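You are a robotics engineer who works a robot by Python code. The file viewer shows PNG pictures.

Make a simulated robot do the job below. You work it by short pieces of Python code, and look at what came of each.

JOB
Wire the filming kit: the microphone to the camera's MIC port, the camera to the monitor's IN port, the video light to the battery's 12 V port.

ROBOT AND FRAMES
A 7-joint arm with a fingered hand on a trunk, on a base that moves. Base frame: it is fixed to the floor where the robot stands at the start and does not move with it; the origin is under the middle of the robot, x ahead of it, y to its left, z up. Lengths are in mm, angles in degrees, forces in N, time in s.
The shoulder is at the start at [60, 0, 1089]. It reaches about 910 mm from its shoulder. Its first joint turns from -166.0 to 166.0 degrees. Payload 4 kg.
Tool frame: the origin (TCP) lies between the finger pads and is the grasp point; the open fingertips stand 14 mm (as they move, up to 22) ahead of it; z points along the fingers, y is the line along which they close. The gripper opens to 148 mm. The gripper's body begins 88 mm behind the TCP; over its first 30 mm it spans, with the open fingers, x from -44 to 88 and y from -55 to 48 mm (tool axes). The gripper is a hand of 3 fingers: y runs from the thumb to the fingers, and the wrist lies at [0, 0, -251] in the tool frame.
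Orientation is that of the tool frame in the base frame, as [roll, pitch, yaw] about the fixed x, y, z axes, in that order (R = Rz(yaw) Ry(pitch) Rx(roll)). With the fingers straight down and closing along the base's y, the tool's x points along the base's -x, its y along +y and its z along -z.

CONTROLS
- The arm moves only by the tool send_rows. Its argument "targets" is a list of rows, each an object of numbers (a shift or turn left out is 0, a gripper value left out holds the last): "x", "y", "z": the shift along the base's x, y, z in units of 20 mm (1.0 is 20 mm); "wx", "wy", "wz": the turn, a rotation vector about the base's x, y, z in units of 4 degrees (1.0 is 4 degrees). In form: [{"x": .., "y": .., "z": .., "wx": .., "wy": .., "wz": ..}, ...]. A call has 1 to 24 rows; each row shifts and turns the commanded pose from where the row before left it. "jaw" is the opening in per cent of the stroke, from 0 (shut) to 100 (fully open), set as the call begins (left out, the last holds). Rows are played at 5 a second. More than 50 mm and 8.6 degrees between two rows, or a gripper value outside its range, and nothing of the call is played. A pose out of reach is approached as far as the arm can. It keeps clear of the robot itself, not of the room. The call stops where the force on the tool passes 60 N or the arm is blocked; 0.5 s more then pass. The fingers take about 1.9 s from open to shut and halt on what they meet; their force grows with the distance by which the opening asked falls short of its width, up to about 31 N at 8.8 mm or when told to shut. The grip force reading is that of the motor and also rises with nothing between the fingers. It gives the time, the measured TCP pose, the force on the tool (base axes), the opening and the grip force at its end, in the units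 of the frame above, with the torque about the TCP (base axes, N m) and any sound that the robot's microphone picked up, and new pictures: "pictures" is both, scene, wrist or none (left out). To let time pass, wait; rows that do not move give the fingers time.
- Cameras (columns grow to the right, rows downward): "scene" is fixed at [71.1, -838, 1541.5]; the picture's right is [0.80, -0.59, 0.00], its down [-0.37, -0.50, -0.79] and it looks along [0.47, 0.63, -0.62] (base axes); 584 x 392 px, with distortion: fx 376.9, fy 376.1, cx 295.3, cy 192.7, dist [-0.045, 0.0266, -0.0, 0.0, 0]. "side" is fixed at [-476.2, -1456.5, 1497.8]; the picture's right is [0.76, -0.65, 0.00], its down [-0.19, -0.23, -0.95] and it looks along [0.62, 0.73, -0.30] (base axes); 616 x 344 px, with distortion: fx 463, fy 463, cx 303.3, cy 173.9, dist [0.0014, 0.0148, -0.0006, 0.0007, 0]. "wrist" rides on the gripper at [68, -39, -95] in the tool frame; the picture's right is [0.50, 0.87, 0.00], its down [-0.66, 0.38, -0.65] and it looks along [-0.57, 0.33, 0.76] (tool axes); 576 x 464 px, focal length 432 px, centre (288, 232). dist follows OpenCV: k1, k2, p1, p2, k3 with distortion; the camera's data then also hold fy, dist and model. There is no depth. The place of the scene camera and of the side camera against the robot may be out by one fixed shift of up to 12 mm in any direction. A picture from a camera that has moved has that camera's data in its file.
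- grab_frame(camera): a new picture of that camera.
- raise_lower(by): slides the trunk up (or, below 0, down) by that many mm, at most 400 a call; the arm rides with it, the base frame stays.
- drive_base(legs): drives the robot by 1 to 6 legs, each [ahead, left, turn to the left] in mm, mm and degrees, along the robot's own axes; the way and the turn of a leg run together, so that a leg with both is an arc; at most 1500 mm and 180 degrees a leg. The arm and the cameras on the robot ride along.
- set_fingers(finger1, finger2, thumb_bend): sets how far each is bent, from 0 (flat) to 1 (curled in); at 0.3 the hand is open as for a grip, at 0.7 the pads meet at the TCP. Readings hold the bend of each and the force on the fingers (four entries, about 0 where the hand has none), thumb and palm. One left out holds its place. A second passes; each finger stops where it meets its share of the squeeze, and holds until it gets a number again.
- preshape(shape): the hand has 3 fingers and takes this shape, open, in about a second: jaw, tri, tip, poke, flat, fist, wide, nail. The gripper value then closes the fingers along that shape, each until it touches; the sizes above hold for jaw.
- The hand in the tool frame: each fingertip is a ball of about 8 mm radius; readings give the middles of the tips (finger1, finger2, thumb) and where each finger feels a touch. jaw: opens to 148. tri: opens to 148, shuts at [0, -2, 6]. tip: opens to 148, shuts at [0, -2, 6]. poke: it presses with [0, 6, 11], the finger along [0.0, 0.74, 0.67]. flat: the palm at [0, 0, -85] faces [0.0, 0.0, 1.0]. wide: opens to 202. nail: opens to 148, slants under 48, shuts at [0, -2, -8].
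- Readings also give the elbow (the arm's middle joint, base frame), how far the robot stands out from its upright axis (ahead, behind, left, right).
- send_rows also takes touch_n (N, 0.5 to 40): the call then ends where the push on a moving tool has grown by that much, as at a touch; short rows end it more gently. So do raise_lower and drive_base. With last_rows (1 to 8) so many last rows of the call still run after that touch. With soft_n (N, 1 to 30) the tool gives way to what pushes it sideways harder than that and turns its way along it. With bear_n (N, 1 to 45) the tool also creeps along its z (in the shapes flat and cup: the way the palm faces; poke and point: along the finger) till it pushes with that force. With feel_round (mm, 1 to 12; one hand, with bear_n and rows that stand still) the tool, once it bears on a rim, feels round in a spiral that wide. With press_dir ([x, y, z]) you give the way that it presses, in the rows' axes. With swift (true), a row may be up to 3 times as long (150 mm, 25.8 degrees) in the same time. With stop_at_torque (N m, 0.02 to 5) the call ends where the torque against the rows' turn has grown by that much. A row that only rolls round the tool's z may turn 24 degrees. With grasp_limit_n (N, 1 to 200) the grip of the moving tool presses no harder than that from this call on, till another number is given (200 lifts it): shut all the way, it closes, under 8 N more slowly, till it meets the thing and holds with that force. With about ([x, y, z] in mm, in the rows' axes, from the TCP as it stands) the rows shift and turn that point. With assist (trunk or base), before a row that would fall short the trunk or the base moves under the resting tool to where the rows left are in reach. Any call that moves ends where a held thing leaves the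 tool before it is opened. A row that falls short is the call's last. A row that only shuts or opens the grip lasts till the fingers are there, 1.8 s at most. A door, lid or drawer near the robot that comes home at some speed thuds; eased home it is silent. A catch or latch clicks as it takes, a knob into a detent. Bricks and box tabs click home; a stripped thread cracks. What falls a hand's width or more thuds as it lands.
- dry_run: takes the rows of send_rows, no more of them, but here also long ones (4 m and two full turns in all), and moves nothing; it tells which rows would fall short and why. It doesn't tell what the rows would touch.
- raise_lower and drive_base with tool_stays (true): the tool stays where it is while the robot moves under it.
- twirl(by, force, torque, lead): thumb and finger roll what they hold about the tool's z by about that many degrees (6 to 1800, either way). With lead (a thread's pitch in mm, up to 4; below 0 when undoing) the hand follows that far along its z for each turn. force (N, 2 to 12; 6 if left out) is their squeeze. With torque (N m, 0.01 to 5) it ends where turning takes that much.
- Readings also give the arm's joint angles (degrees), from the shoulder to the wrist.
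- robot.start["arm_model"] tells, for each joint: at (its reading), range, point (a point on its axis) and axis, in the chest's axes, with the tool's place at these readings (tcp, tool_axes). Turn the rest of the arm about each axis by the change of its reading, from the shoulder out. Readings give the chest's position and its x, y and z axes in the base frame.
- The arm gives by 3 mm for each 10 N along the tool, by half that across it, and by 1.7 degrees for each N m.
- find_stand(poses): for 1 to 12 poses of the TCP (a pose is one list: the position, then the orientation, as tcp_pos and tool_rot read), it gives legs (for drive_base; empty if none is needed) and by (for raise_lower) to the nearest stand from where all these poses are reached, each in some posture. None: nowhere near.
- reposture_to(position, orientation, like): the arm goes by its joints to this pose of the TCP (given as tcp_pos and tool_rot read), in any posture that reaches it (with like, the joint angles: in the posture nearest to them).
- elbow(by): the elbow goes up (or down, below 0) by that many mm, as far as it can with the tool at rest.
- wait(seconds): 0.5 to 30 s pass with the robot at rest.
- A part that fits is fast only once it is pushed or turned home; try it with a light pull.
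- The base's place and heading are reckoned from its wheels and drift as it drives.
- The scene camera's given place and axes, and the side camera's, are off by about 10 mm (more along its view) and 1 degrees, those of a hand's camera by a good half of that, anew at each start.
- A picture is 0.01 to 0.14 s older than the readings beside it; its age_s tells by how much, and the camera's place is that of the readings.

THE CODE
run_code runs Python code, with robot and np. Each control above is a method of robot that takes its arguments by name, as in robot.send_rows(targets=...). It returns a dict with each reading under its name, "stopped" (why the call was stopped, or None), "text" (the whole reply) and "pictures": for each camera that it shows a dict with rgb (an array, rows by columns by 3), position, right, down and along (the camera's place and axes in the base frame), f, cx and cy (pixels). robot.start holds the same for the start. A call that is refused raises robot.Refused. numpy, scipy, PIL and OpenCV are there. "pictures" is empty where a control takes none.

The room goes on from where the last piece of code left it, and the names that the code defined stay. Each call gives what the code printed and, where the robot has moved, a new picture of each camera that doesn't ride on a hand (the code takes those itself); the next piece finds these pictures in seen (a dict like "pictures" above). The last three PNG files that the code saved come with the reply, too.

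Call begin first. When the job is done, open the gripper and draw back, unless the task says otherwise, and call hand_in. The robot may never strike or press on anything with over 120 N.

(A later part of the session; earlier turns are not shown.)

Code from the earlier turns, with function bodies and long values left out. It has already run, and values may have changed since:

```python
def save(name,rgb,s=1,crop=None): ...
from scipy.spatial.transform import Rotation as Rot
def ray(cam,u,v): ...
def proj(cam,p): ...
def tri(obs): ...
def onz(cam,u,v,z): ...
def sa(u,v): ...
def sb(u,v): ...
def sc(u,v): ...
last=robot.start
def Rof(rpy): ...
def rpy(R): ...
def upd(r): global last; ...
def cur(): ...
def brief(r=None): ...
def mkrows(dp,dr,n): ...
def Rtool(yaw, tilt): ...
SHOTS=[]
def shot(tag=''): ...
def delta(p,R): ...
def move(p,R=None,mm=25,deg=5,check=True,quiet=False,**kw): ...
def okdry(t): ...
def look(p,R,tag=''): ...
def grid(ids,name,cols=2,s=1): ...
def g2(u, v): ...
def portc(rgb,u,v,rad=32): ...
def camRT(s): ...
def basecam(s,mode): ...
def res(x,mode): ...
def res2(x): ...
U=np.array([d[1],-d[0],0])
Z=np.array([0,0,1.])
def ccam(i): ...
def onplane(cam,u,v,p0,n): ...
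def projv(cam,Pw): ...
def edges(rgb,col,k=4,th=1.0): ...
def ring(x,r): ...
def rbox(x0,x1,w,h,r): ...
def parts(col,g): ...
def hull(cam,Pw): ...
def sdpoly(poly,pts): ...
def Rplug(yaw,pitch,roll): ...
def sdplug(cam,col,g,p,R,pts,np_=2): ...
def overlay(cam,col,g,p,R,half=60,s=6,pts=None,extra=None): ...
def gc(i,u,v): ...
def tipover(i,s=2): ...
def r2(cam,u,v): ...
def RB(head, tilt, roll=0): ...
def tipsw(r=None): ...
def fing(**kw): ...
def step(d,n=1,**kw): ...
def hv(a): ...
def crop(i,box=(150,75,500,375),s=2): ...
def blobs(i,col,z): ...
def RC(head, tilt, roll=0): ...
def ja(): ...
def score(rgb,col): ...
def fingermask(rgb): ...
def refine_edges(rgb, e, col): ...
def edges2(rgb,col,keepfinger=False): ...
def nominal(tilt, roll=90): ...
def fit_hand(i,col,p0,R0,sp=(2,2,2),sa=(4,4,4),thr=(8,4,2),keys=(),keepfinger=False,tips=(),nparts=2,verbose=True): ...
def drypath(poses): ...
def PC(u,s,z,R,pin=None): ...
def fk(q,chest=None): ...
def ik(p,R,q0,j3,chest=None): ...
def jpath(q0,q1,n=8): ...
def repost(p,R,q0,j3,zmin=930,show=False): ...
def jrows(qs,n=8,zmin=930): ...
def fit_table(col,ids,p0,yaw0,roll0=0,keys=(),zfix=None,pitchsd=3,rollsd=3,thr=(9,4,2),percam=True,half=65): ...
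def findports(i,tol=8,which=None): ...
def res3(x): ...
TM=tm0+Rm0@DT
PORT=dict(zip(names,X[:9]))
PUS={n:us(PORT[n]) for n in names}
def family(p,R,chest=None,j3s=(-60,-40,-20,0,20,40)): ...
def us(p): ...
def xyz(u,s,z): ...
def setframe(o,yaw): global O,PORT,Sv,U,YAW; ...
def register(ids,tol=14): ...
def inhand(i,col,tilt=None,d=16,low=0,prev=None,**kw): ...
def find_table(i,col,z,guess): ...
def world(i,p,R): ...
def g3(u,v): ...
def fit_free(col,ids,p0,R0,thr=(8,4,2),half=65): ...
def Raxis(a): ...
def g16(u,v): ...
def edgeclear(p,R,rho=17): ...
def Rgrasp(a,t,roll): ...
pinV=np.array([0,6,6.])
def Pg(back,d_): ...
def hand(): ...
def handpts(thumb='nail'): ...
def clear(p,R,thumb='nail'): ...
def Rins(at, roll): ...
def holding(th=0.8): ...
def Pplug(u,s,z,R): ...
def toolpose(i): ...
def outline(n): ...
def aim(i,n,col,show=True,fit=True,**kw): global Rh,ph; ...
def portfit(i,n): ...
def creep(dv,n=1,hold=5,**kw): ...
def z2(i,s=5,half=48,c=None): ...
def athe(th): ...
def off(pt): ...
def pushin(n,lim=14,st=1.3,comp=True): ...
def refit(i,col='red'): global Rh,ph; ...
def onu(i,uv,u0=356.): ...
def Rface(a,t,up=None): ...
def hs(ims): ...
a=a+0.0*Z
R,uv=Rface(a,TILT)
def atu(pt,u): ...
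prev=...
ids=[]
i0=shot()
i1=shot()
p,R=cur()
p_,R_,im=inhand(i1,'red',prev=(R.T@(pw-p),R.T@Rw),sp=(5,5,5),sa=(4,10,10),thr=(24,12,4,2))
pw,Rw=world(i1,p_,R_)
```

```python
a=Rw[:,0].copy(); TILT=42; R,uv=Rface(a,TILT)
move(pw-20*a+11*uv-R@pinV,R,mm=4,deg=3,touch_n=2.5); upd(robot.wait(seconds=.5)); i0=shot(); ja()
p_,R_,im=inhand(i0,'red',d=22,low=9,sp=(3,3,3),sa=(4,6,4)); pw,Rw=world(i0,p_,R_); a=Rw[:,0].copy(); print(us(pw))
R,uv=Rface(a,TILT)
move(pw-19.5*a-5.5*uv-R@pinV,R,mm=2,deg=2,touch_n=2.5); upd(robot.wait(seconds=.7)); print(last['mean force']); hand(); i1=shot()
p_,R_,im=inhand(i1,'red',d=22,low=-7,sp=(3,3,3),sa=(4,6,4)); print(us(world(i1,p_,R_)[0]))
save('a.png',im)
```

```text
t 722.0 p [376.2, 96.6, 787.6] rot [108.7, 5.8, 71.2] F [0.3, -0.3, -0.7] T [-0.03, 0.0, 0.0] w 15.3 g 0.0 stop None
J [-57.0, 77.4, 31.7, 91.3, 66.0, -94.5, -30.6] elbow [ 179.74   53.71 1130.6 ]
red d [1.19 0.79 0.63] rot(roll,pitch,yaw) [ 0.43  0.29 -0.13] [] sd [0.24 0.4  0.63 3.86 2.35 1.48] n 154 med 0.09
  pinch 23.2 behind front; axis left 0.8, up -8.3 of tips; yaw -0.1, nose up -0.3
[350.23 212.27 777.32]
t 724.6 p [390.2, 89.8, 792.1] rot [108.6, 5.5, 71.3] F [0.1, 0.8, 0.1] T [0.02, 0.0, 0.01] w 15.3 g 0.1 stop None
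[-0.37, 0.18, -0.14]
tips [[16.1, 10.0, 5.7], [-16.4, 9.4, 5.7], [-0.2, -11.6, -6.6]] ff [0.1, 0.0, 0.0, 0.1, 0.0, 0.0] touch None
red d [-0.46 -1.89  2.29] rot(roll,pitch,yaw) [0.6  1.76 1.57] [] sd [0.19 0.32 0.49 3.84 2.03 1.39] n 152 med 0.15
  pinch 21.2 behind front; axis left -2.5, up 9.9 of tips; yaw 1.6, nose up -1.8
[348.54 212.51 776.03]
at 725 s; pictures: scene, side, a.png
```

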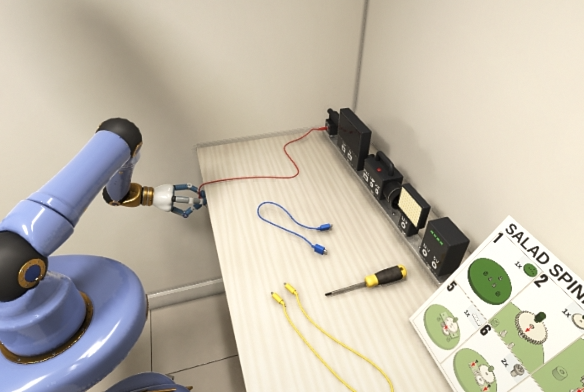

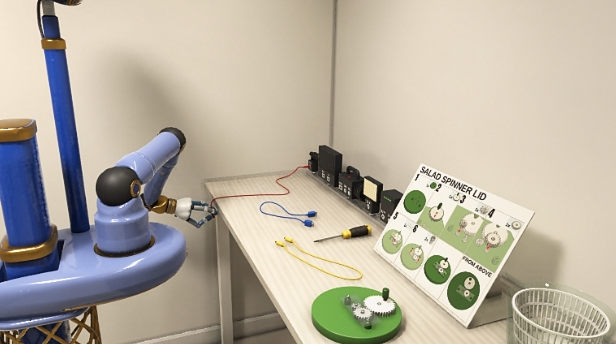

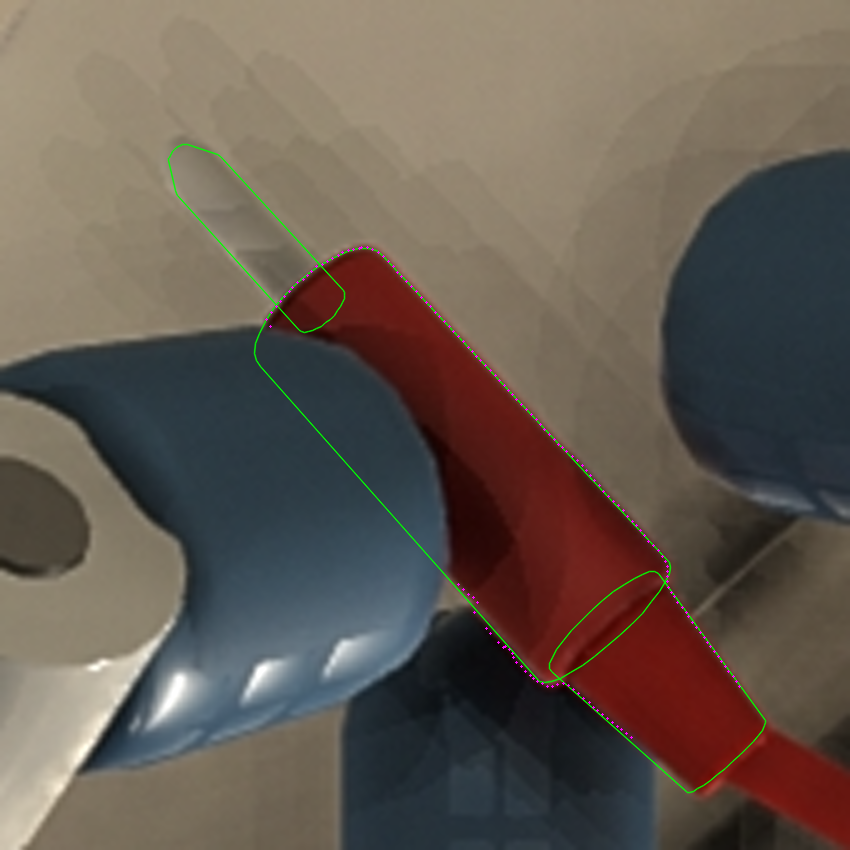

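```python
lf=np.cross(uv,a)
step(-lf*1.8+uv*0.5-a*1.0,2); ids=[]
for b in (0.675,0.69):
    upd(robot.set_fingers(finger1=b,finger2=b)); upd(robot.wait(seconds=.8)); hand(); ids.append(shot())
    p_,R_,im=inhand(ids[-1],'red',prev=(p_,R_),sp=(3,3,3),sa=(4,8,8),thr=(16,8,4,2))
save('a.png',hs([crop(i,(170,90,410,330),3) for i in ids]))
```

```text
t 725.9 p [389.9, 92.4, 792.9] rot [108.5, 5.4, 71.1] F [-0.2, 0.5, 0.5] T [0.01, -0.02, 0.03] w 15.3 g 0.0 stop None
tips [[11.9, 6.9, 5.8], [-11.6, 7.4, 6.1], [-0.2, -11.6, -6.6]] ff [0.1, 0.1, 0.0, 0.0, 0.0, 0.0] touch None
red d [ 1.19  2.84 -0.82] rot(roll,pitch,yaw) [0.13 0.09 0.25] [] sd [0.23 0.33 0.51 3.85 2.15 1.51] n 140 med 0.14
  pinch 20.4 behind front; axis left 0.6, up 7.6 of tips; yaw 1.8, nose up -1.8
tips [[10.1, 5.3, 8.2], [-8.3, 4.8, 6.6], [0.0, -12.1, -5.9]] ff [0.1, 0.1, 0.0, 0.0, 0.1, 0.0] touch None
red d [ 4.99 -0.73 -1.02] rot(roll,pitch,yaw) [-0.3   8.9   3.52] [] sd [0.45 0.47 0.71 3.83 2.25 1.74] n 101 med 0.11
  pinch 21.6 behind front; axis left -0.6, up 9.4 of tips; yaw 5.5, nose up -10.7
at 730 s; pictures: scene, side, a.png
```

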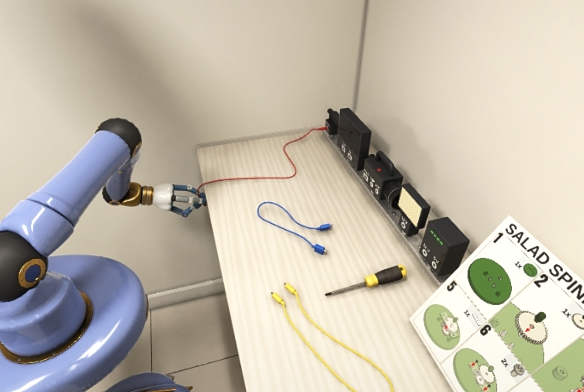

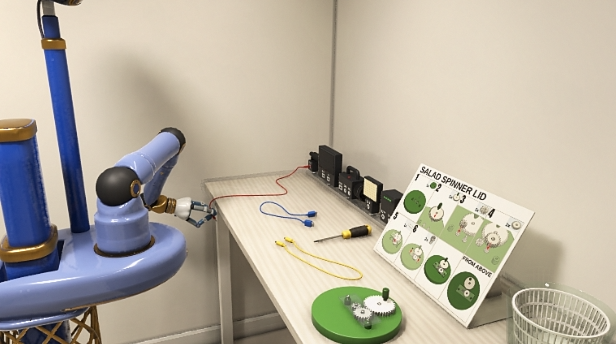

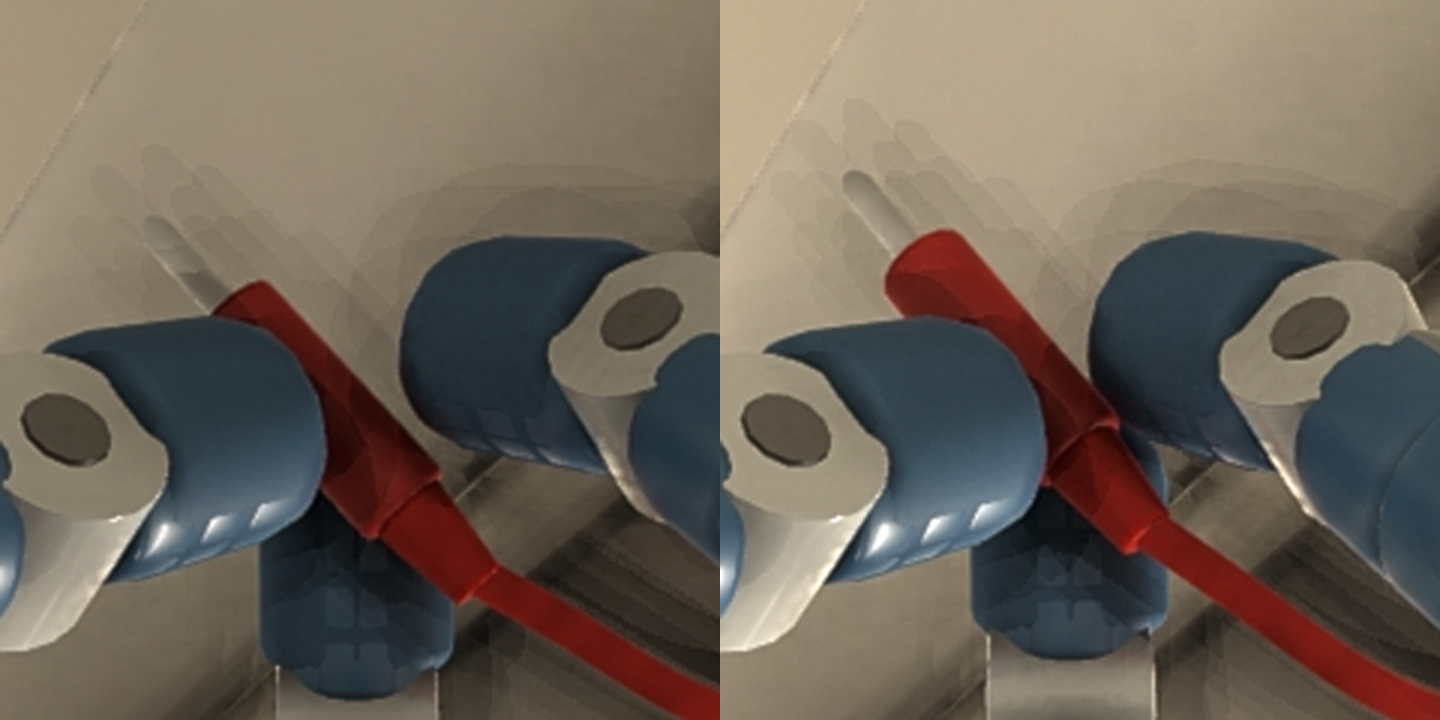

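```python
upd(robot.set_fingers(finger1=.675,finger2=.675)); upd(robot.wait(seconds=.6)); i0=shot()
p_,R_,im=inhand(i0,'red',prev=(p_,R_),sp=(3,3,3),sa=(4,8,8),thr=(16,8,4,2)); ph,Rh=p_,R_
b,o=off([0,6,6]); print(b,o)
p,R=cur(); step(R@Rh[:,0]*(b-16),3); upd(robot.wait(seconds=.5)); ids=[shot()]
p_,R_,im=inhand(ids[-1],'red',prev=(p_-R_[:,0]*(b-16),R_),sp=(3,3,3),sa=(4,8,8),thr=(16,8,4,2))
for b in (0.688,0.7):
    upd(robot.set_fingers(finger1=b,finger2=b)); upd(robot.wait(seconds=.8)); hand(); ids.append(shot())
    p_,R_,im=inhand(ids[-1],'red',prev=(p_,R_),sp=(3,3,3),sa=(4,8,8),thr=(16,8,4,2))
    if min(last['finger forces'][:2])>1.5: break
save('a.png',hs([crop(i,(170,90,390,330),3) for i in ids]))
```

```text
red d [-0.42 -3.83  1.81] rot(roll,pitch,yaw) [ 0.18 -3.67 -5.2 ] [] sd [0.22 0.01 0.1  3.68 1.89 1.41] n 154 med 0.19
  pinch 24.1 behind front; axis left -4.1, up 10.1 of tips; yaw 0.2, nose up -7.1
23.881758276630258 [-3.35  7.44  6.44]
t 732.7 p [392.7, 92.0, 787.0] rot [108.6, 5.4, 71.2] F [-0.4, -0.3, 0.8] T [0.02, 0.01, 0.03] w 9.9 g 0.1 stop None
red d [ 0.76  1.42 -0.41] rot(roll,pitch,yaw) [-0.12  0.09  2.74] [] sd [0.28 0.24 0.36 3.79 1.83 1.35] n 129 med 0.12
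  pinch 16.8 behind front; axis left -3.5, up 9.7 of tips; yaw 3.0, nose up -7.1
tips [[10.7, 6.2, 5.5], [-10.7, 5.7, 6.3], [0.0, -12.1, -5.9]] ff [0.1, 0.0, 0.0, 0.1, 0.0, 0.0] touch None
red d [-0.05  0.64 -0.02] rot(roll,pitch,yaw) [-1.36  0.89  0.75] [] sd [0.3  0.24 0.36 3.69 1.76 1.35] n 127 med 0.11
  pinch 16.5 behind front; axis left -2.3, up 9.5 of tips; yaw 3.7, nose up -8.0
tips [[6.9, 3.6, 5.9], [-6.0, 3.4, 6.0], [-0.6, -12.9, -6.5]] ff [2.8, 2.1, 0.1, 0.0, 2.5, 0.0] touch [[2.5, -0.3, 3.0], [-1.9, 0.3, 3.1], [0.0, -9.1, -0.2]]
red d [1.24 1.73 0.73] rot(roll,pitch,yaw) [ 0.09  0.22 -1.82] [] sd [0.36 0.34 0.47 3.62 1.06 1.02] n 113 med 0.2
  pinch 16.1 behind front; axis left 0.5, up 8.4 of tips; yaw 1.9, nose up -8.2
at 737 s; pictures: scene, side, a.png
```

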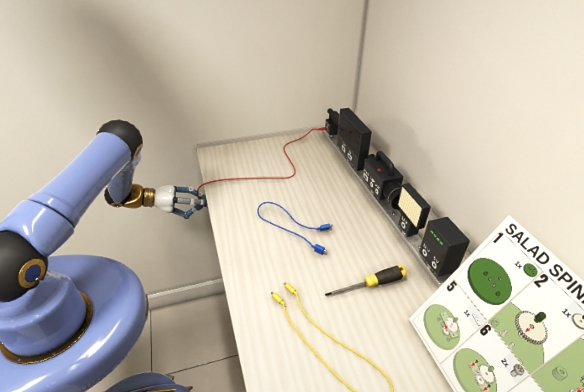

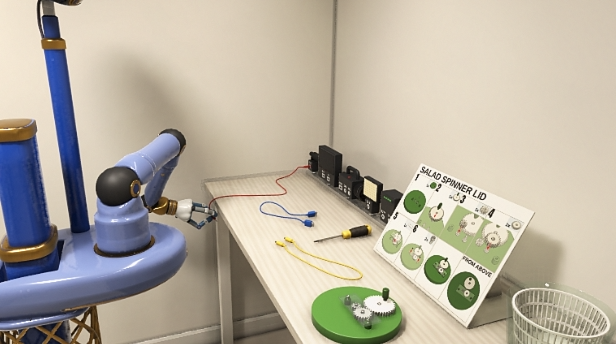

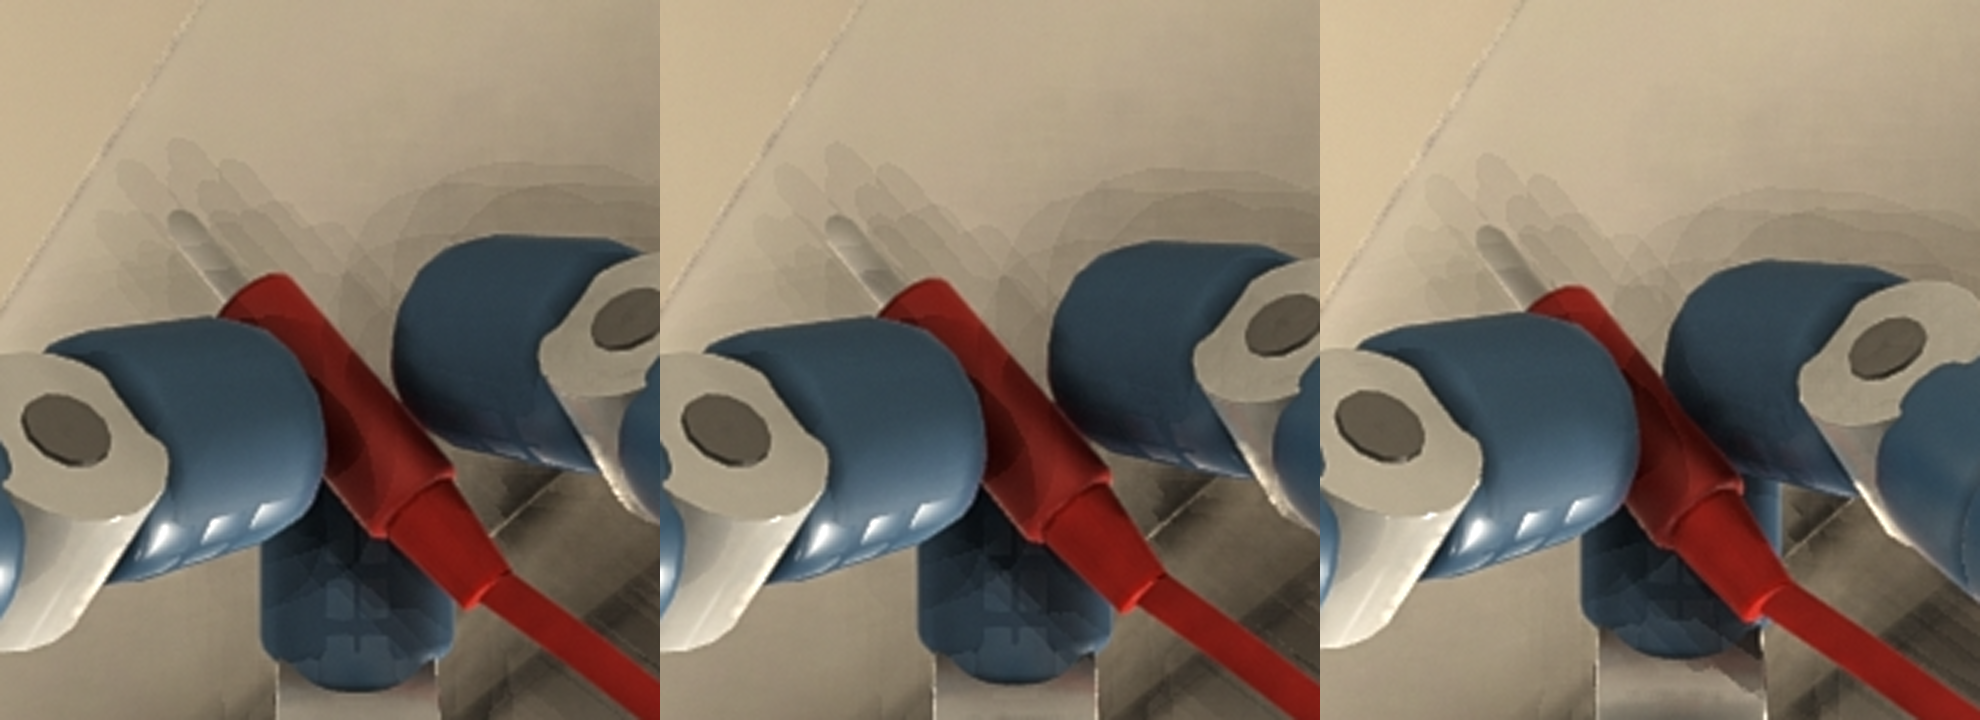

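```python
ph,Rh=p_,R_; TILT=50
p,R=cur()
move(p-U*22+Z*15,R,mm=4); hand(); assert holding()
for (u,s,z,t) in ((315,215,850,-55),(330,215,900,-30),(400,205,930,-10)):
    move(xyz(u,s,z),RC(161,t),mm=7,deg=3); ja(); print(last['finger forces']); assert holding()
upd(robot.wait(seconds=.5)); i=shot(); ph,Rh,im=inhand(i,'red',prev=(ph,Rh),sp=(3,3,3),sa=(4,6,6),thr=(12,8,4,2)); save('a.png',SHOTS[i]['cam']['rgb'],2)
for ro in (0,20,40):
    R=Rins(Rh[:,0],ro); p=PORT['MIC']-R@ph; print(ro,clear(p,R),'cam',us(p+R@TM)); family(p,R,None,(-20,0,20,40))
```

```text
t 738.6 p [372.6, 97.2, 801.6] rot [108.6, 5.4, 71.2] F [0.7, 0.3, -0.4] T [-0.02, 0.01, 0.01] w 6.4 g 3.5 stop None
tips [[6.4, 3.3, 6.7], [-6.0, 3.4, 6.0], [-0.6, -12.9, -6.5]] ff [2.4, 1.9, 0.1, 0.0, 2.8, 0.0] touch [[2.6, -1.2, 1.7], [-1.4, 0.1, 3.7], [0.3, -7.7, -1.9]]
t 740.4 p [366.1, 101.6, 850.7] rot [124.9, 0.3, 71.0] F [-0.8, -0.1, 0.1] T [-0.01, -0.01, 0.02] w 6.4 g 3.3 stop None
J [-45.7, 62.9, 43.8, 102.1, 74.0, -84.9, -35.1] elbow [ 214.78    4.63 1216.6 ]
[2.4, 1.8, 0.1, 0.0, 2.8, 0.1]
t 742.7 p [382.3, 94.5, 900.3] rot [150.0, -0.2, 71.1] F [0.6, 0.4, -0.2] T [0.0, -0.02, 0.0] w 6.4 g 3.2 stop None
J [-28.0, 55.6, 58.4, 97.3, 95.2, -71.3, -61.4] elbow [ 255.15  -73.81 1261.4 ]
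[2.4, 1.9, 0.1, 0.0, 2.8, 0.0]
t 745.4 p [443.7, 64.4, 928.2] rot [170.1, 0.3, 71.0] F [0.2, 0.8, -0.8] T [-0.02, -0.01, 0.0] w 6.4 g 2.8 stop None
J [-18.2, 62.7, 67.1, 75.7, 112.7, -76.6, -93.0] elbow [ 294.06 -106.44 1231.2 ]
[2.5, 1.9, 0.0, 0.0, 2.8, 0.0]
red d [-0.17  0.1  -0.44] rot(roll,pitch,yaw) [0.24 4.97 1.77] [] sd [0.58 0.49 0.65 3.68 1.77 1.51] n 92 med 0.09
  pinch 15.4 behind front; axis left -0.2, up 9.3 of tips; yaw 3.5, nose up -5.2
0 face 6 f1 tip, table 30 f0 tip, wall 440 f1 base cam [ 751.55 -101.14  975.98]
-20 [ -28.   70.  -20.   53.  -34.   10. -113.] err 0.0 elbow [ 311.  -92. 1171.]
0 [-20.  69.   0.  53. -72.  17. -91.] err 0.0 elbow [ 323. -127. 1177.]
20 [-11.  70.  20.  53. -92.  25. -88.] err 0.0 elbow [ 335. -161. 1171.]
40 [  -3.   74.   40.   53. -107.   34.  -91.] err 0.0 elbow [ 345. -193. 1152.]
20 face 6 f1 tip, table 27 f0 kn, wall 445 f1 kn cam [ 751.55 -122.6   946.17]
-20 [-25.  68. -20.  59. 117.   8. 110.] err 0.0 elbow [ 315. -111. 1183.]
0 [ -15.   66.    0.   59. -149.    3.   -0.] err 0.0 elbow [ 327. -151. 1190.]
20 [  -6.   68.   20.   59. -114.   11.  -51.] err 0.0 elbow [ 338. -191. 1183.]
40 [   3.   73.   40.   59. -116.   20.  -67.] err 0.0 elbow [ 346. -229. 1162.]
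40 face 6 f1 tip, table 18 f0 kn, wall 453 f1 kn cam [ 751.55 -132.56  910.83]
-20 [-21.  69. -20.  62. 135.  24. 108.] err 0.0 elbow [ 324. -128. 1177.]
0 [-11.  67.   0.  62. 138.  17.  87.] err 0.0 elbow [ 334. -172. 1185.]
20 [ -1.  69.  20.  62. 155.  11.  53.] err 0.0 elbow [ 342. -216. 1177.]
40 [   8.   74.   40.   62. -165.   10.   -4.] err 0.0 elbow [ 347. -257. 1155.]
at 746 s; pictures: scene, side, a.png
```

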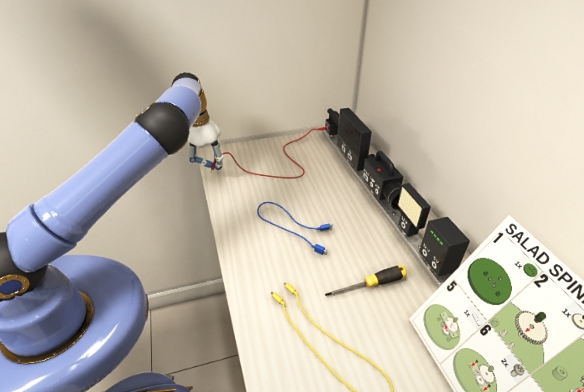

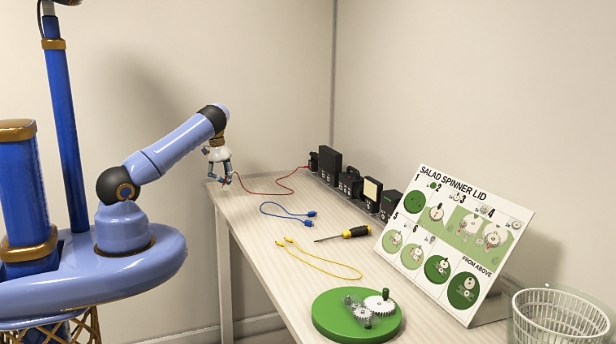

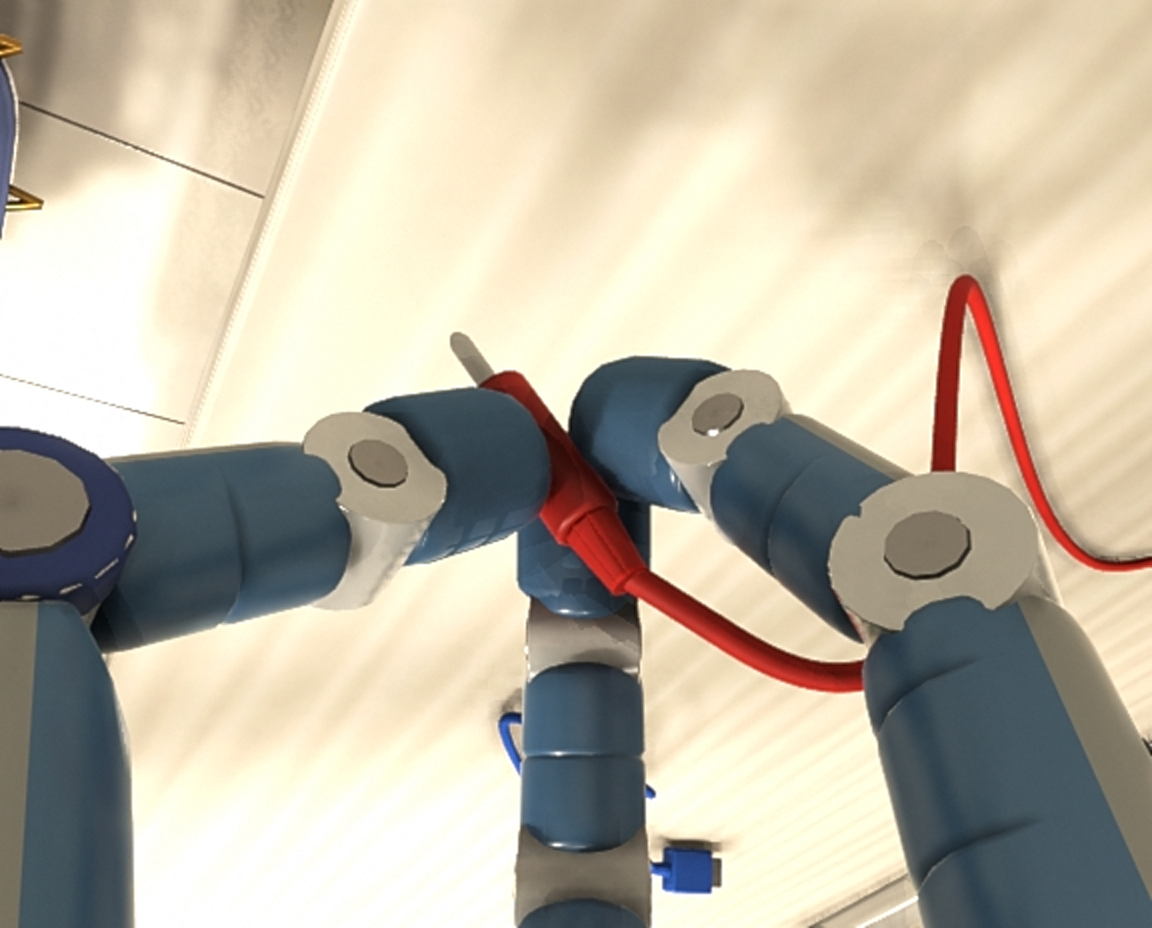

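```python
for (u,s,z,h,t) in ((480,200,960,110,0),(560,160,970,50,0),(630,90,960,-5,15)):
    move(xyz(u,s,z),RC(h,t),mm=10,deg=4); ja(); print(last['finger forces']); assert holding()
i=shot(); ph,Rh,im=inhand(i,'red',prev=(ph,Rh),sp=(3,3,3),sa=(4,6,6),thr=(12,8,4,2)); save('a.png',SHOTS[i]['cam']['rgb'],2)
```

```text
t 749.0 p [517.3, 32.1, 961.3] rot [179.9, 0.0, 19.5] F [-0.2, -0.5, -0.2] T [0.02, -0.02, -0.03] w 6.4 g 3.4 stop None
J [-26.8, 70.1, 63.0, 36.7, 123.0, -91.1, -69.4] elbow [ 288.52  -63.83 1186.4 ]
[2.2, 1.8, 0.0, 0.0, 3.0, 0.0]
DRY: would fall short: row 8, 9, 10, 11, 13, 14, 15 (row 8: the arm is stretched; short by 7.0 mm and 4.0 degrees; no clear posture reaches the last pose from here; it does with the base 100.0 mm ahead and 0.0 to the left; it does with the tool turned by [23.0, -19.0, 0.0] degrees about the base axes; with assist the robot looks for a place from which the rows are in reach)
fingertips at the last pose, as now bent (base frame): [[584.0, -38.0, 965.0], [575.0, -31.0, 965.0], [591.0, -22.0, 977.0]]
Traceback (most recent call last):
  File "code135", line 2, in <module>
    move(xyz(u,s,z),RC(h,t),mm=10,deg=4); ja(); print(last['finger forces']); assert holding()
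    ~~~~^^^^^^^^^^^^^^^^^^^^^^^^^^^^^^^^
  File "code4", line 21, in move
    print('DRY:',t['text']); raise RuntimeError('unreachable')
                             ^^^^^^^^^^^^^^^^^^^^^^^^^^^^^^^^^
RuntimeError: unreachable
at 749 s; pictures: scene, side
```

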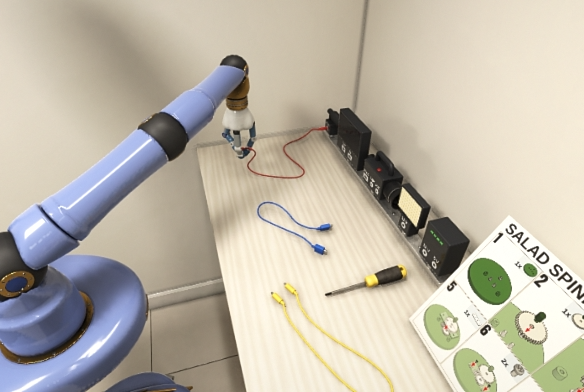

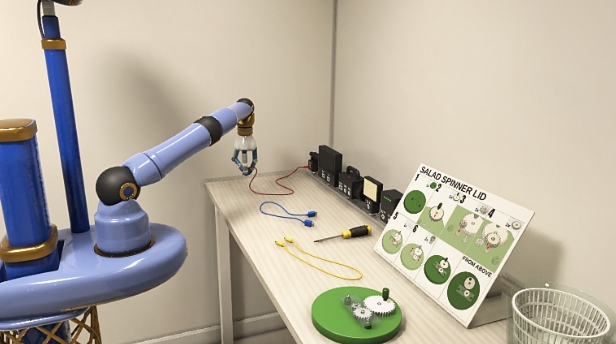

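```python
r=upd(robot.drive_base(legs=[[72,130,0]],tool_stays=True)); brief(); ja(); print(last['robot x, y, heading'],us(np.r_[last['robot x, y, heading'][:2],0])); hand(); assert holding()
for (u,s,z,h,t) in ((550,160,970,50,5),(630,90,960,-5,20)):
    move(xyz(u,s,z),RC(h,t),mm=10,deg=4); ja(); print(last['finger forces']); assert holding()
i=shot(); ph,Rh,im=inhand(i,'red',prev=(ph,Rh),sp=(3,3,3),sa=(4,6,6),thr=(12,8,4,2)); save('a.png',SHOTS[i]['cam']['rgb'],2)
```

```text
t 752.7 p [517.6, 31.9, 961.4] rot [179.8, -0.1, 19.8] F [0.1, 0.3, -0.2] T [0.01, 0.0, 0.0] w 6.4 g 3.7 stop None
J [5.5, 53.2, 71.1, 91.5, 127.8, -74.1, -54.2] elbow [ 366.6   -98.76 1279.9 ]
[-15.3, -111.3, -18.9] [  22.   -109.49    0.1 ]
tips [[6.2, 3.8, 5.3], [-6.0, 3.4, 6.0], [-0.6, -12.9, -6.5]] ff [2.3, 1.8, 0.0, 0.0, 2.9, 0.0] touch [[1.8, -0.1, 3.0], [-1.4, -0.3, 2.9], [-0.1, -8.3, -2.1]]
t 756.4 p [572.4, -27.1, 969.5] rot [-175.0, 0.2, -40.1] F [0.1, -0.8, 0.1] T [0.01, 0.01, -0.03] w 6.4 g 3.2 stop None
J [8.9, 49.2, 61.5, 85.4, 136.7, -67.1, -11.0] elbow [ 355.18 -115.69 1290.8 ]
[2.3, 1.9, 0.0, 0.0, 2.9, 0.0]
t 759.6 p [623.4, -121.2, 960.5] rot [-159.8, 0.0, -94.8] F [0.3, 0.2, 0.3] T [-0.02, -0.02, -0.02] w 6.4 g 3.6 stop None
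J [10.8, 39.4, 45.3, 94.2, 133.5, -43.2, 39.8] elbow [ 322.76 -125.03 1330.3 ]
[2.3, 1.8, 0.0, 0.1, 2.9, 0.0]
red d [ 0.19  0.46 -0.38] rot(roll,pitch,yaw) [-0.03  1.23  1.43] [] sd [0.44 0.31 0.41 3.64 1.35 1.18] n 105 med 0.14
  pinch 15.4 behind front; axis left -0.1, up 9.2 of tips; yaw 4.9, nose up -6.5
at 760 s; pictures: scene, side, a.png
```

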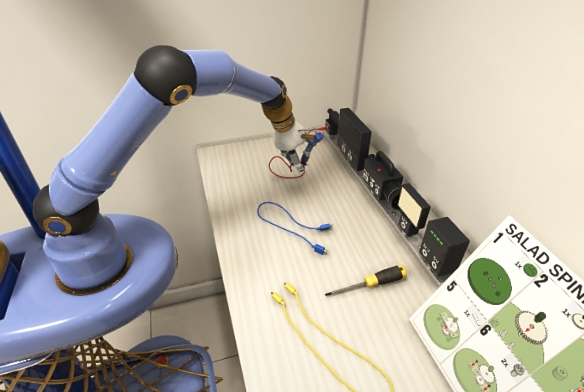

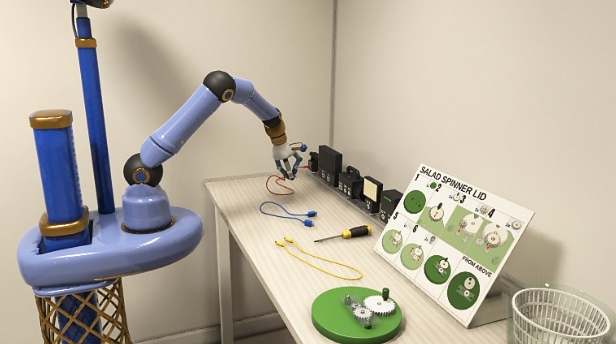

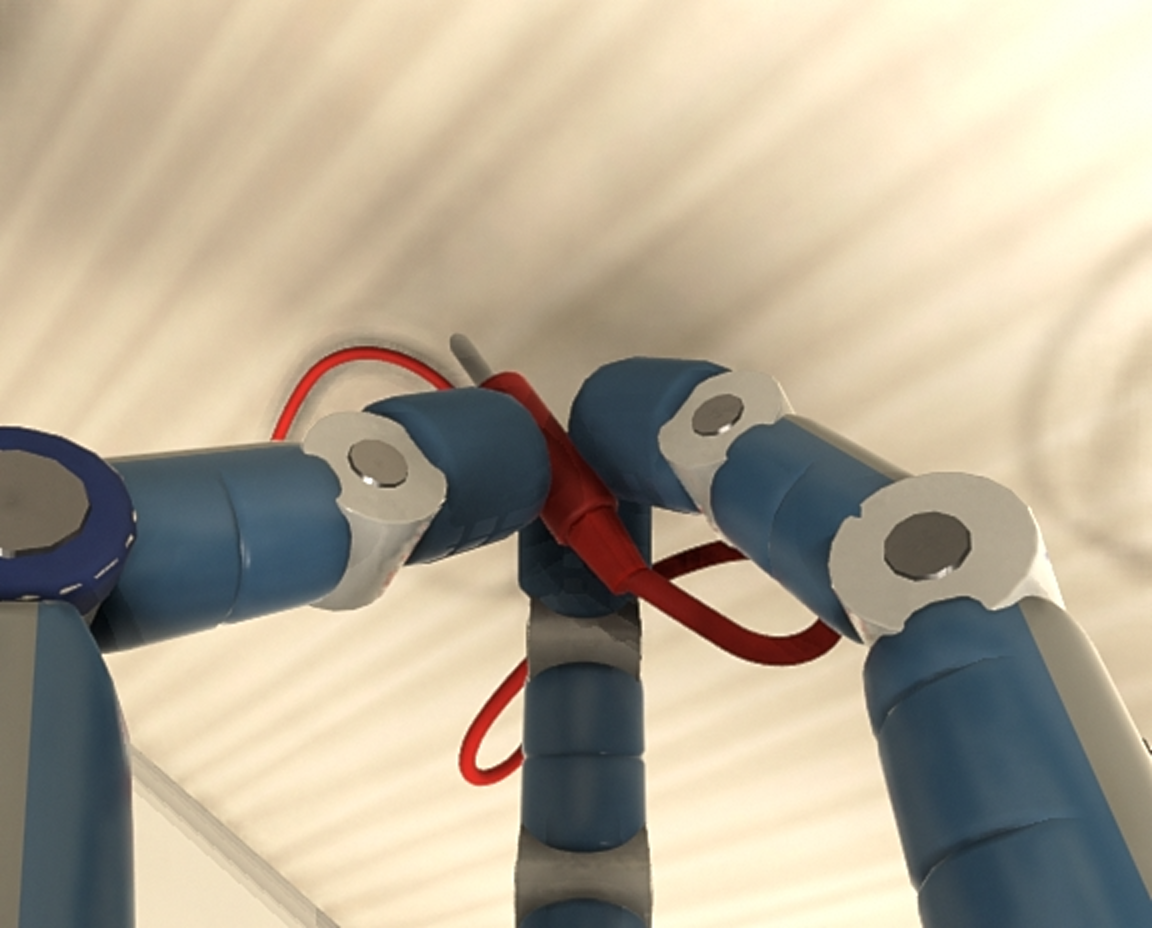

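```python
R=Rins(Rh[:,0],10)
move(Pplug(700,-10,925,R),R,mm=10,deg=3); ja(); assert holding()
move(Pplug(745,-27,901,R),R,mm=8,touch_n=4); ja(); upd(robot.wait(seconds=.7)); i=shot(); hand()
ph,Rh,im=inhand(i,'red',prev=(ph,Rh),sp=(3,3,3),sa=(4,6,6),thr=(8,4,2)); print([(n,d,a_) for n,c,a_,d in findports(i)])
save('a.png',SHOTS[i]['cam']['rgb'],2)
```

```text
t 763.1 p [641.7, -230.7, 921.3] rot [-125.3, 17.1, -114.4] F [0.7, -0.5, 0.7] T [0.0, 0.03, 0.04] w 6.6 g 3.3 stop None
J [26.3, 46.5, 45.5, 119.5, 28.8, -41.2, 152.5] elbow [ 333.79 -197.16 1301.8 ]
t 765.7 p [678.5, -259.9, 899.9] rot [-124.7, 17.7, -114.2] F [-1.1, -0.9, 1.0] T [0.0, 0.03, 0.0] w 6.6 g 2.9 stop None
J [26.0, 53.5, 43.2, 110.2, 25.1, -37.7, 150.4] elbow [ 352.51 -208.28 1266.6 ]
tips [[6.2, 3.8, 5.3], [-4.6, 4.3, 5.8], [-0.6, -12.9, -6.5]] ff [2.1, 1.7, 0.0, 0.0, 2.6, 0.1] touch [[2.0, -0.4, 2.4], [-2.0, 0.3, 3.0], [0.1, -7.7, -3.2]]
red d [ 0.   -0.   -0.18] rot(roll,pitch,yaw) [ 0.68 -0.67 -0.13] [] sd [0.8  0.55 0.72 3.77 2.04 1.66] n 76 med 0.14
  pinch 15.9 behind front; axis left 0.6, up 9.2 of tips; yaw 4.8, nose up -5.8
[('IN', array([-0.87,  5.79]), 0.9491804410845353), ('OUT', array([-0.76,  5.03]), 0.9581484377543082)]
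at 766 s; pictures: scene, side, a.png
```

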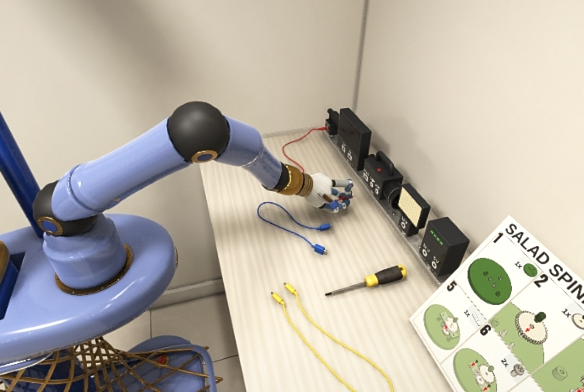

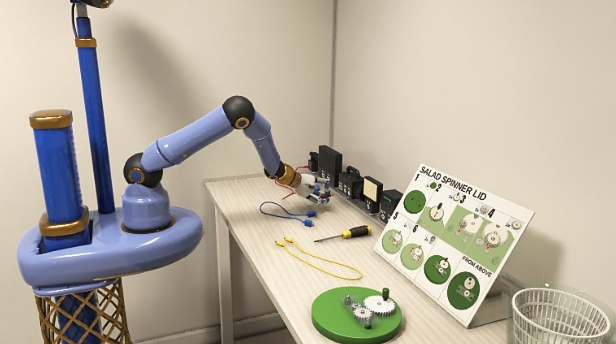

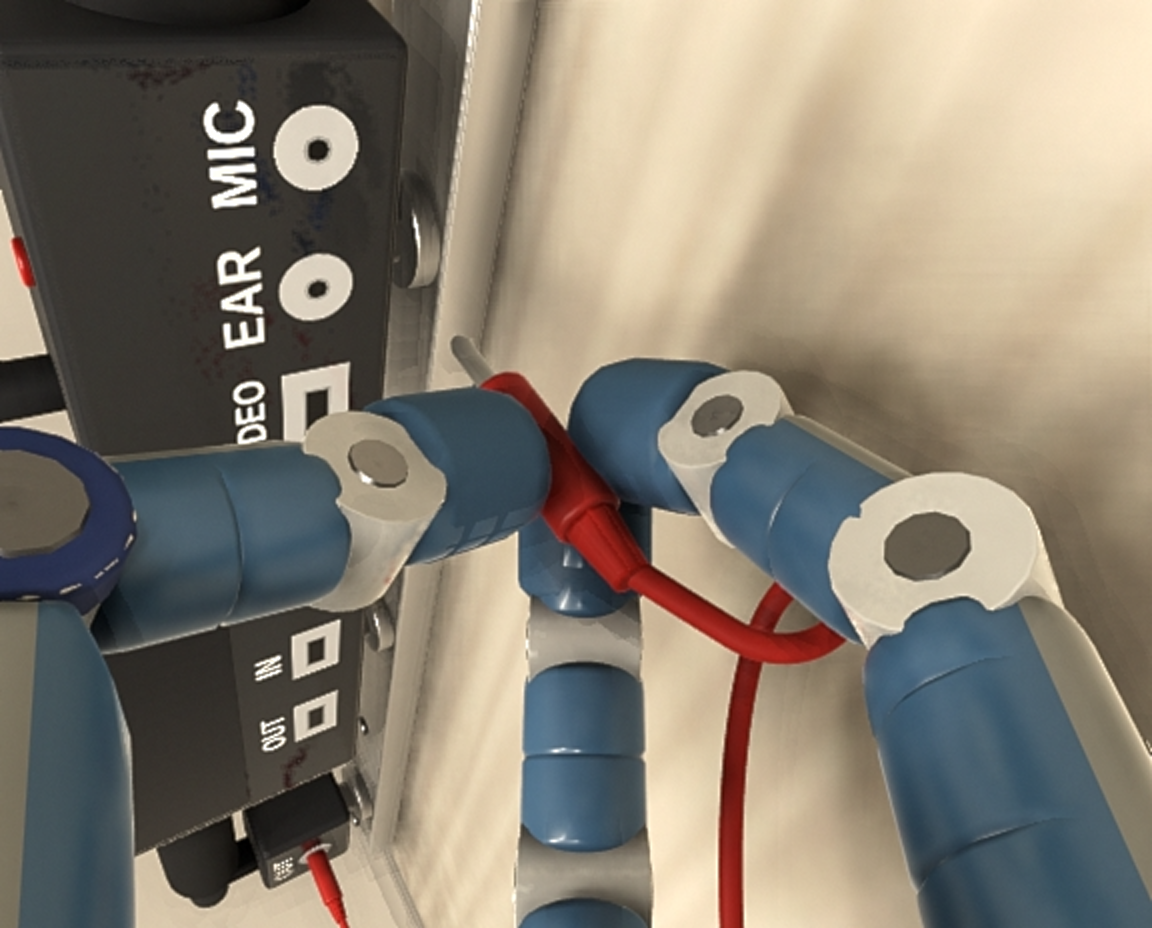

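```python
ids=[i]
ids.append(look(Pplug(750,-70,915,R),R))
ids.append(look(Pplug(775,-35,901,R),R))
for j in ids: print([(n,d.round(1),round(a_,2)) for n,c,a_,d in findports(j,26)])
register(ids,26)
grid(ids[1:],'a.png',2,1.6); hand()
```

```text
t 767.4 p [670.3, -304.3, 910.4] rot [-125.4, 17.2, -114.0] F [-0.9, -0.3, 0.4] T [0.0, -0.01, -0.03] w 6.6 g 2.9 stop None
210 [31.9, 51.5, 43.4, 109.6, 22.5, -31.4, 149.7] [-10.0, -112.1, 1087.2]
t 768.9 p [703.9, -278.1, 899.4] rot [-124.9, 17.1, -113.9] F [0.1, -0.4, 0.0] T [0.0, 0.0, 0.01] w 6.6 g 2.9 stop None
211 [24.9, 55.2, 41.5, 103.4, 26.5, -32.7, 147.3] [-10.0, -112.1, 1087.2]
[('MIC', array([-1.8, 14. ]), 0.91), ('EAR', array([-1.7, 11.3]), 0.91), ('IN', array([-0.9,  5.8]), 0.95), ('OUT', array([-0.8,  5. ]), 0.96)]
[('MIC', array([0.2, 8.1]), 0.91), ('IN', array([0.8, 3.3]), 0.95), ('OUT', array([0.8, 2.8]), 0.96)]
[('MIC', array([-2.2, 11.6]), 0.9), ('IN', array([-0.5,  4.4]), 0.96), ('OUT', array([-0.3,  3.8]), 0.97)]
10 obs; O [0.21 1.51 0.04] yaw -18.74 VID moved [1.61 5.16 0.14] rms 0.25
10 obs; O [0.2  1.55 0.12] yaw -18.74 VID moved [-0.04 -0.04  0.08] rms 0.24
tips [[6.2, 3.8, 5.3], [-4.6, 4.3, 5.8], [-0.6, -12.9, -6.5]] ff [2.1, 1.7, 0.0, 0.0, 2.6, 0.0] touch [[1.7, -0.1, 2.5], [-2.2, 0.0, 3.3], [0.2, -7.4, -2.2]]
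at 769 s; pictures: scene, side, a.png
```

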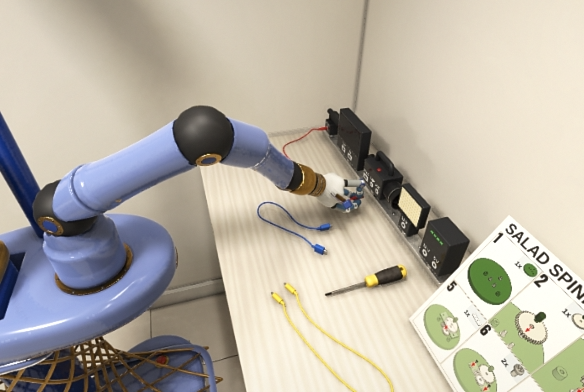

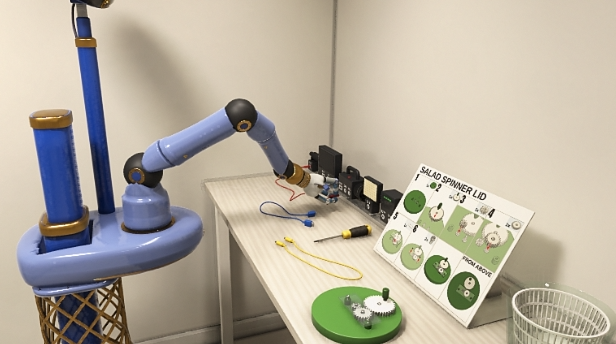

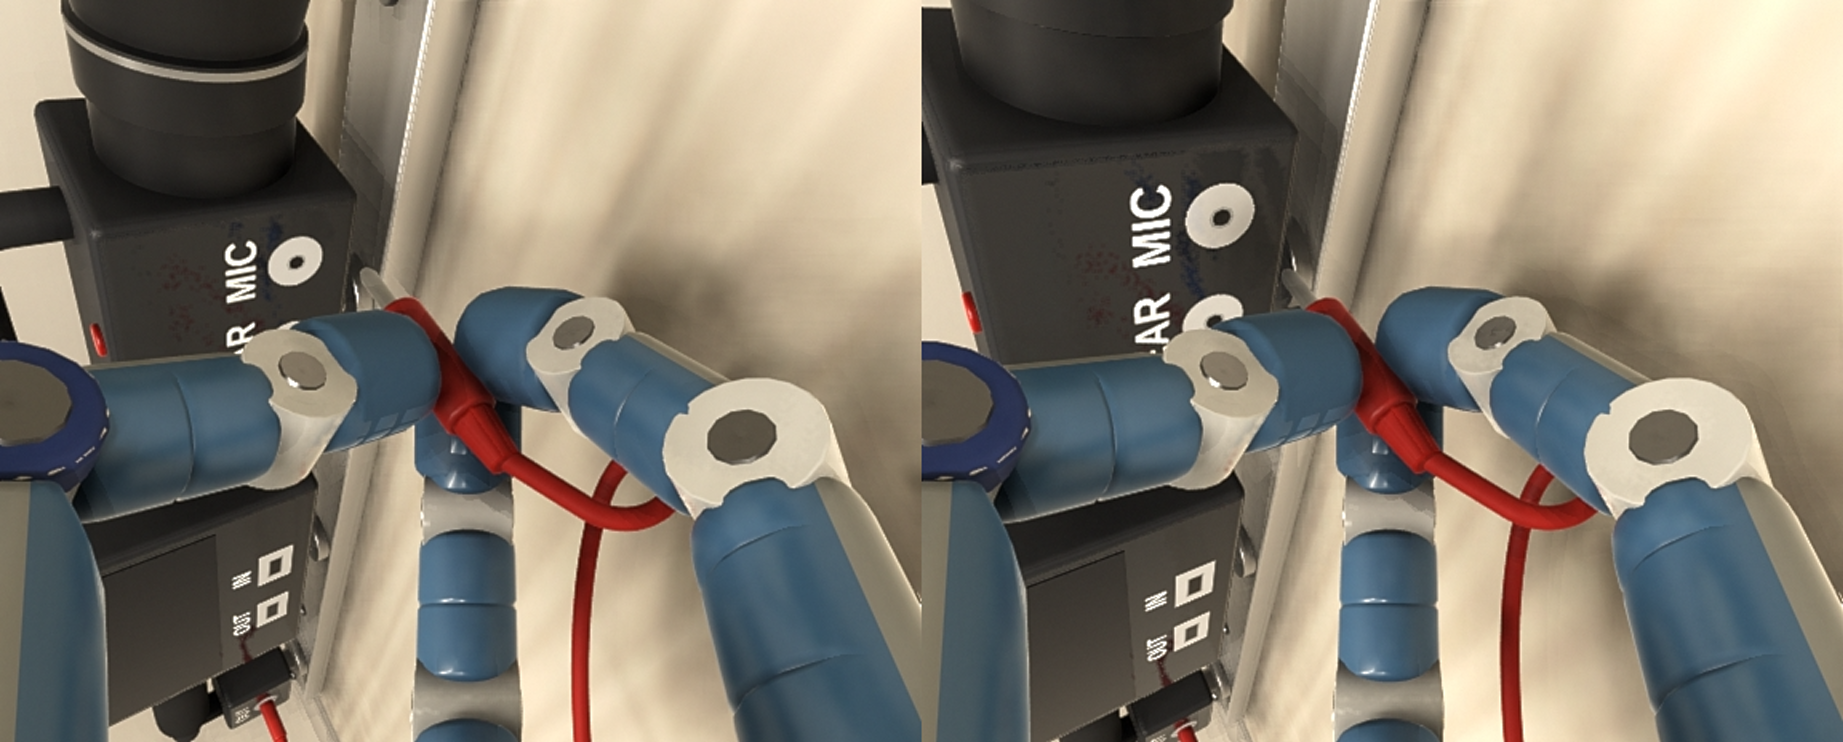

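```python
fits=[inhand(j,'red',prev=(ph,Rh),sp=(3,3,3),sa=(4,6,6),thr=(8,4,2))[:2] for j in ids]
ph=np.mean([f[0] for f in fits],0); Rh=Rot.from_matrix([f[1] for f in fits]).mean().as_matrix()
R=Rins(Rh[:,0],10)
move(Pplug(805,*PUS['MIC'][1:],R),R,mm=5,touch_n=3); upd(robot.wait(seconds=.7)); i=shot(); ja()
d,im=aim(i,'MIC','red'); save('a.png',im)
```

```text
red d [ 0.04  0.02 -0.02] rot(roll,pitch,yaw) [ 0.83 -0.13 -0.09] [] sd [0.77 0.54 0.72 3.73 2.04 1.62] n 76 med 0.14
  pinch 16.0 behind front; axis left 0.6, up 9.1 of tips; yaw 4.7, nose up -5.7
red d [ 0.11  0.21 -0.2 ] rot(roll,pitch,yaw) [0.83 1.77 1.46] [] sd [0.93 0.64 0.86 3.8  2.4  1.93] n 75 med 0.1
  pinch 15.8 behind front; axis left 0.4, up 9.4 of tips; yaw 6.3, nose up -7.6
red d [ 0.34  0.43 -0.24] rot(roll,pitch,yaw) [0.84 0.16 0.69] [] sd [0.81 0.55 0.73 3.85 2.2  1.73] n 74 med 0.21
  pinch 16.3 behind front; axis left 0.8, up 9.0 of tips; yaw 5.5, nose up -6.0
t 771.2 p [736.6, -275.8, 897.4] rot [-125.3, 18.2, -114.9] F [-0.5, 0.1, -0.5] T [-0.01, 0.03, 0.01] w 6.6 g 3.2 stop None
J [20.5, 57.6, 39.5, 95.4, 31.4, -29.5, 144.6] elbow [ 374.53 -192.52 1242.88]
red d [ 0.3   0.06 -0.05] rot(roll,pitch,yaw) [-0.12 -1.44 -0.94] [] sd [0.69 0.48 0.67 3.83 1.72 1.36] n 72 med 0.19
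  pinch 16.5 behind front; axis left 0.9, up 8.8 of tips; yaw 4.6, nose up -5.0
ring scale 0.978 port-tip (u,s,z) [ 5.52  0.31 -0.87] | axis left -1.7 up 1.2 | los [ 0.67  0.62 -0.41] | port corr [-0.05  0.09 -0.05] 60 | if touching: port-tip [-0.   -4.8   2.48]
at 772 s; pictures: scene, side, a.png
```

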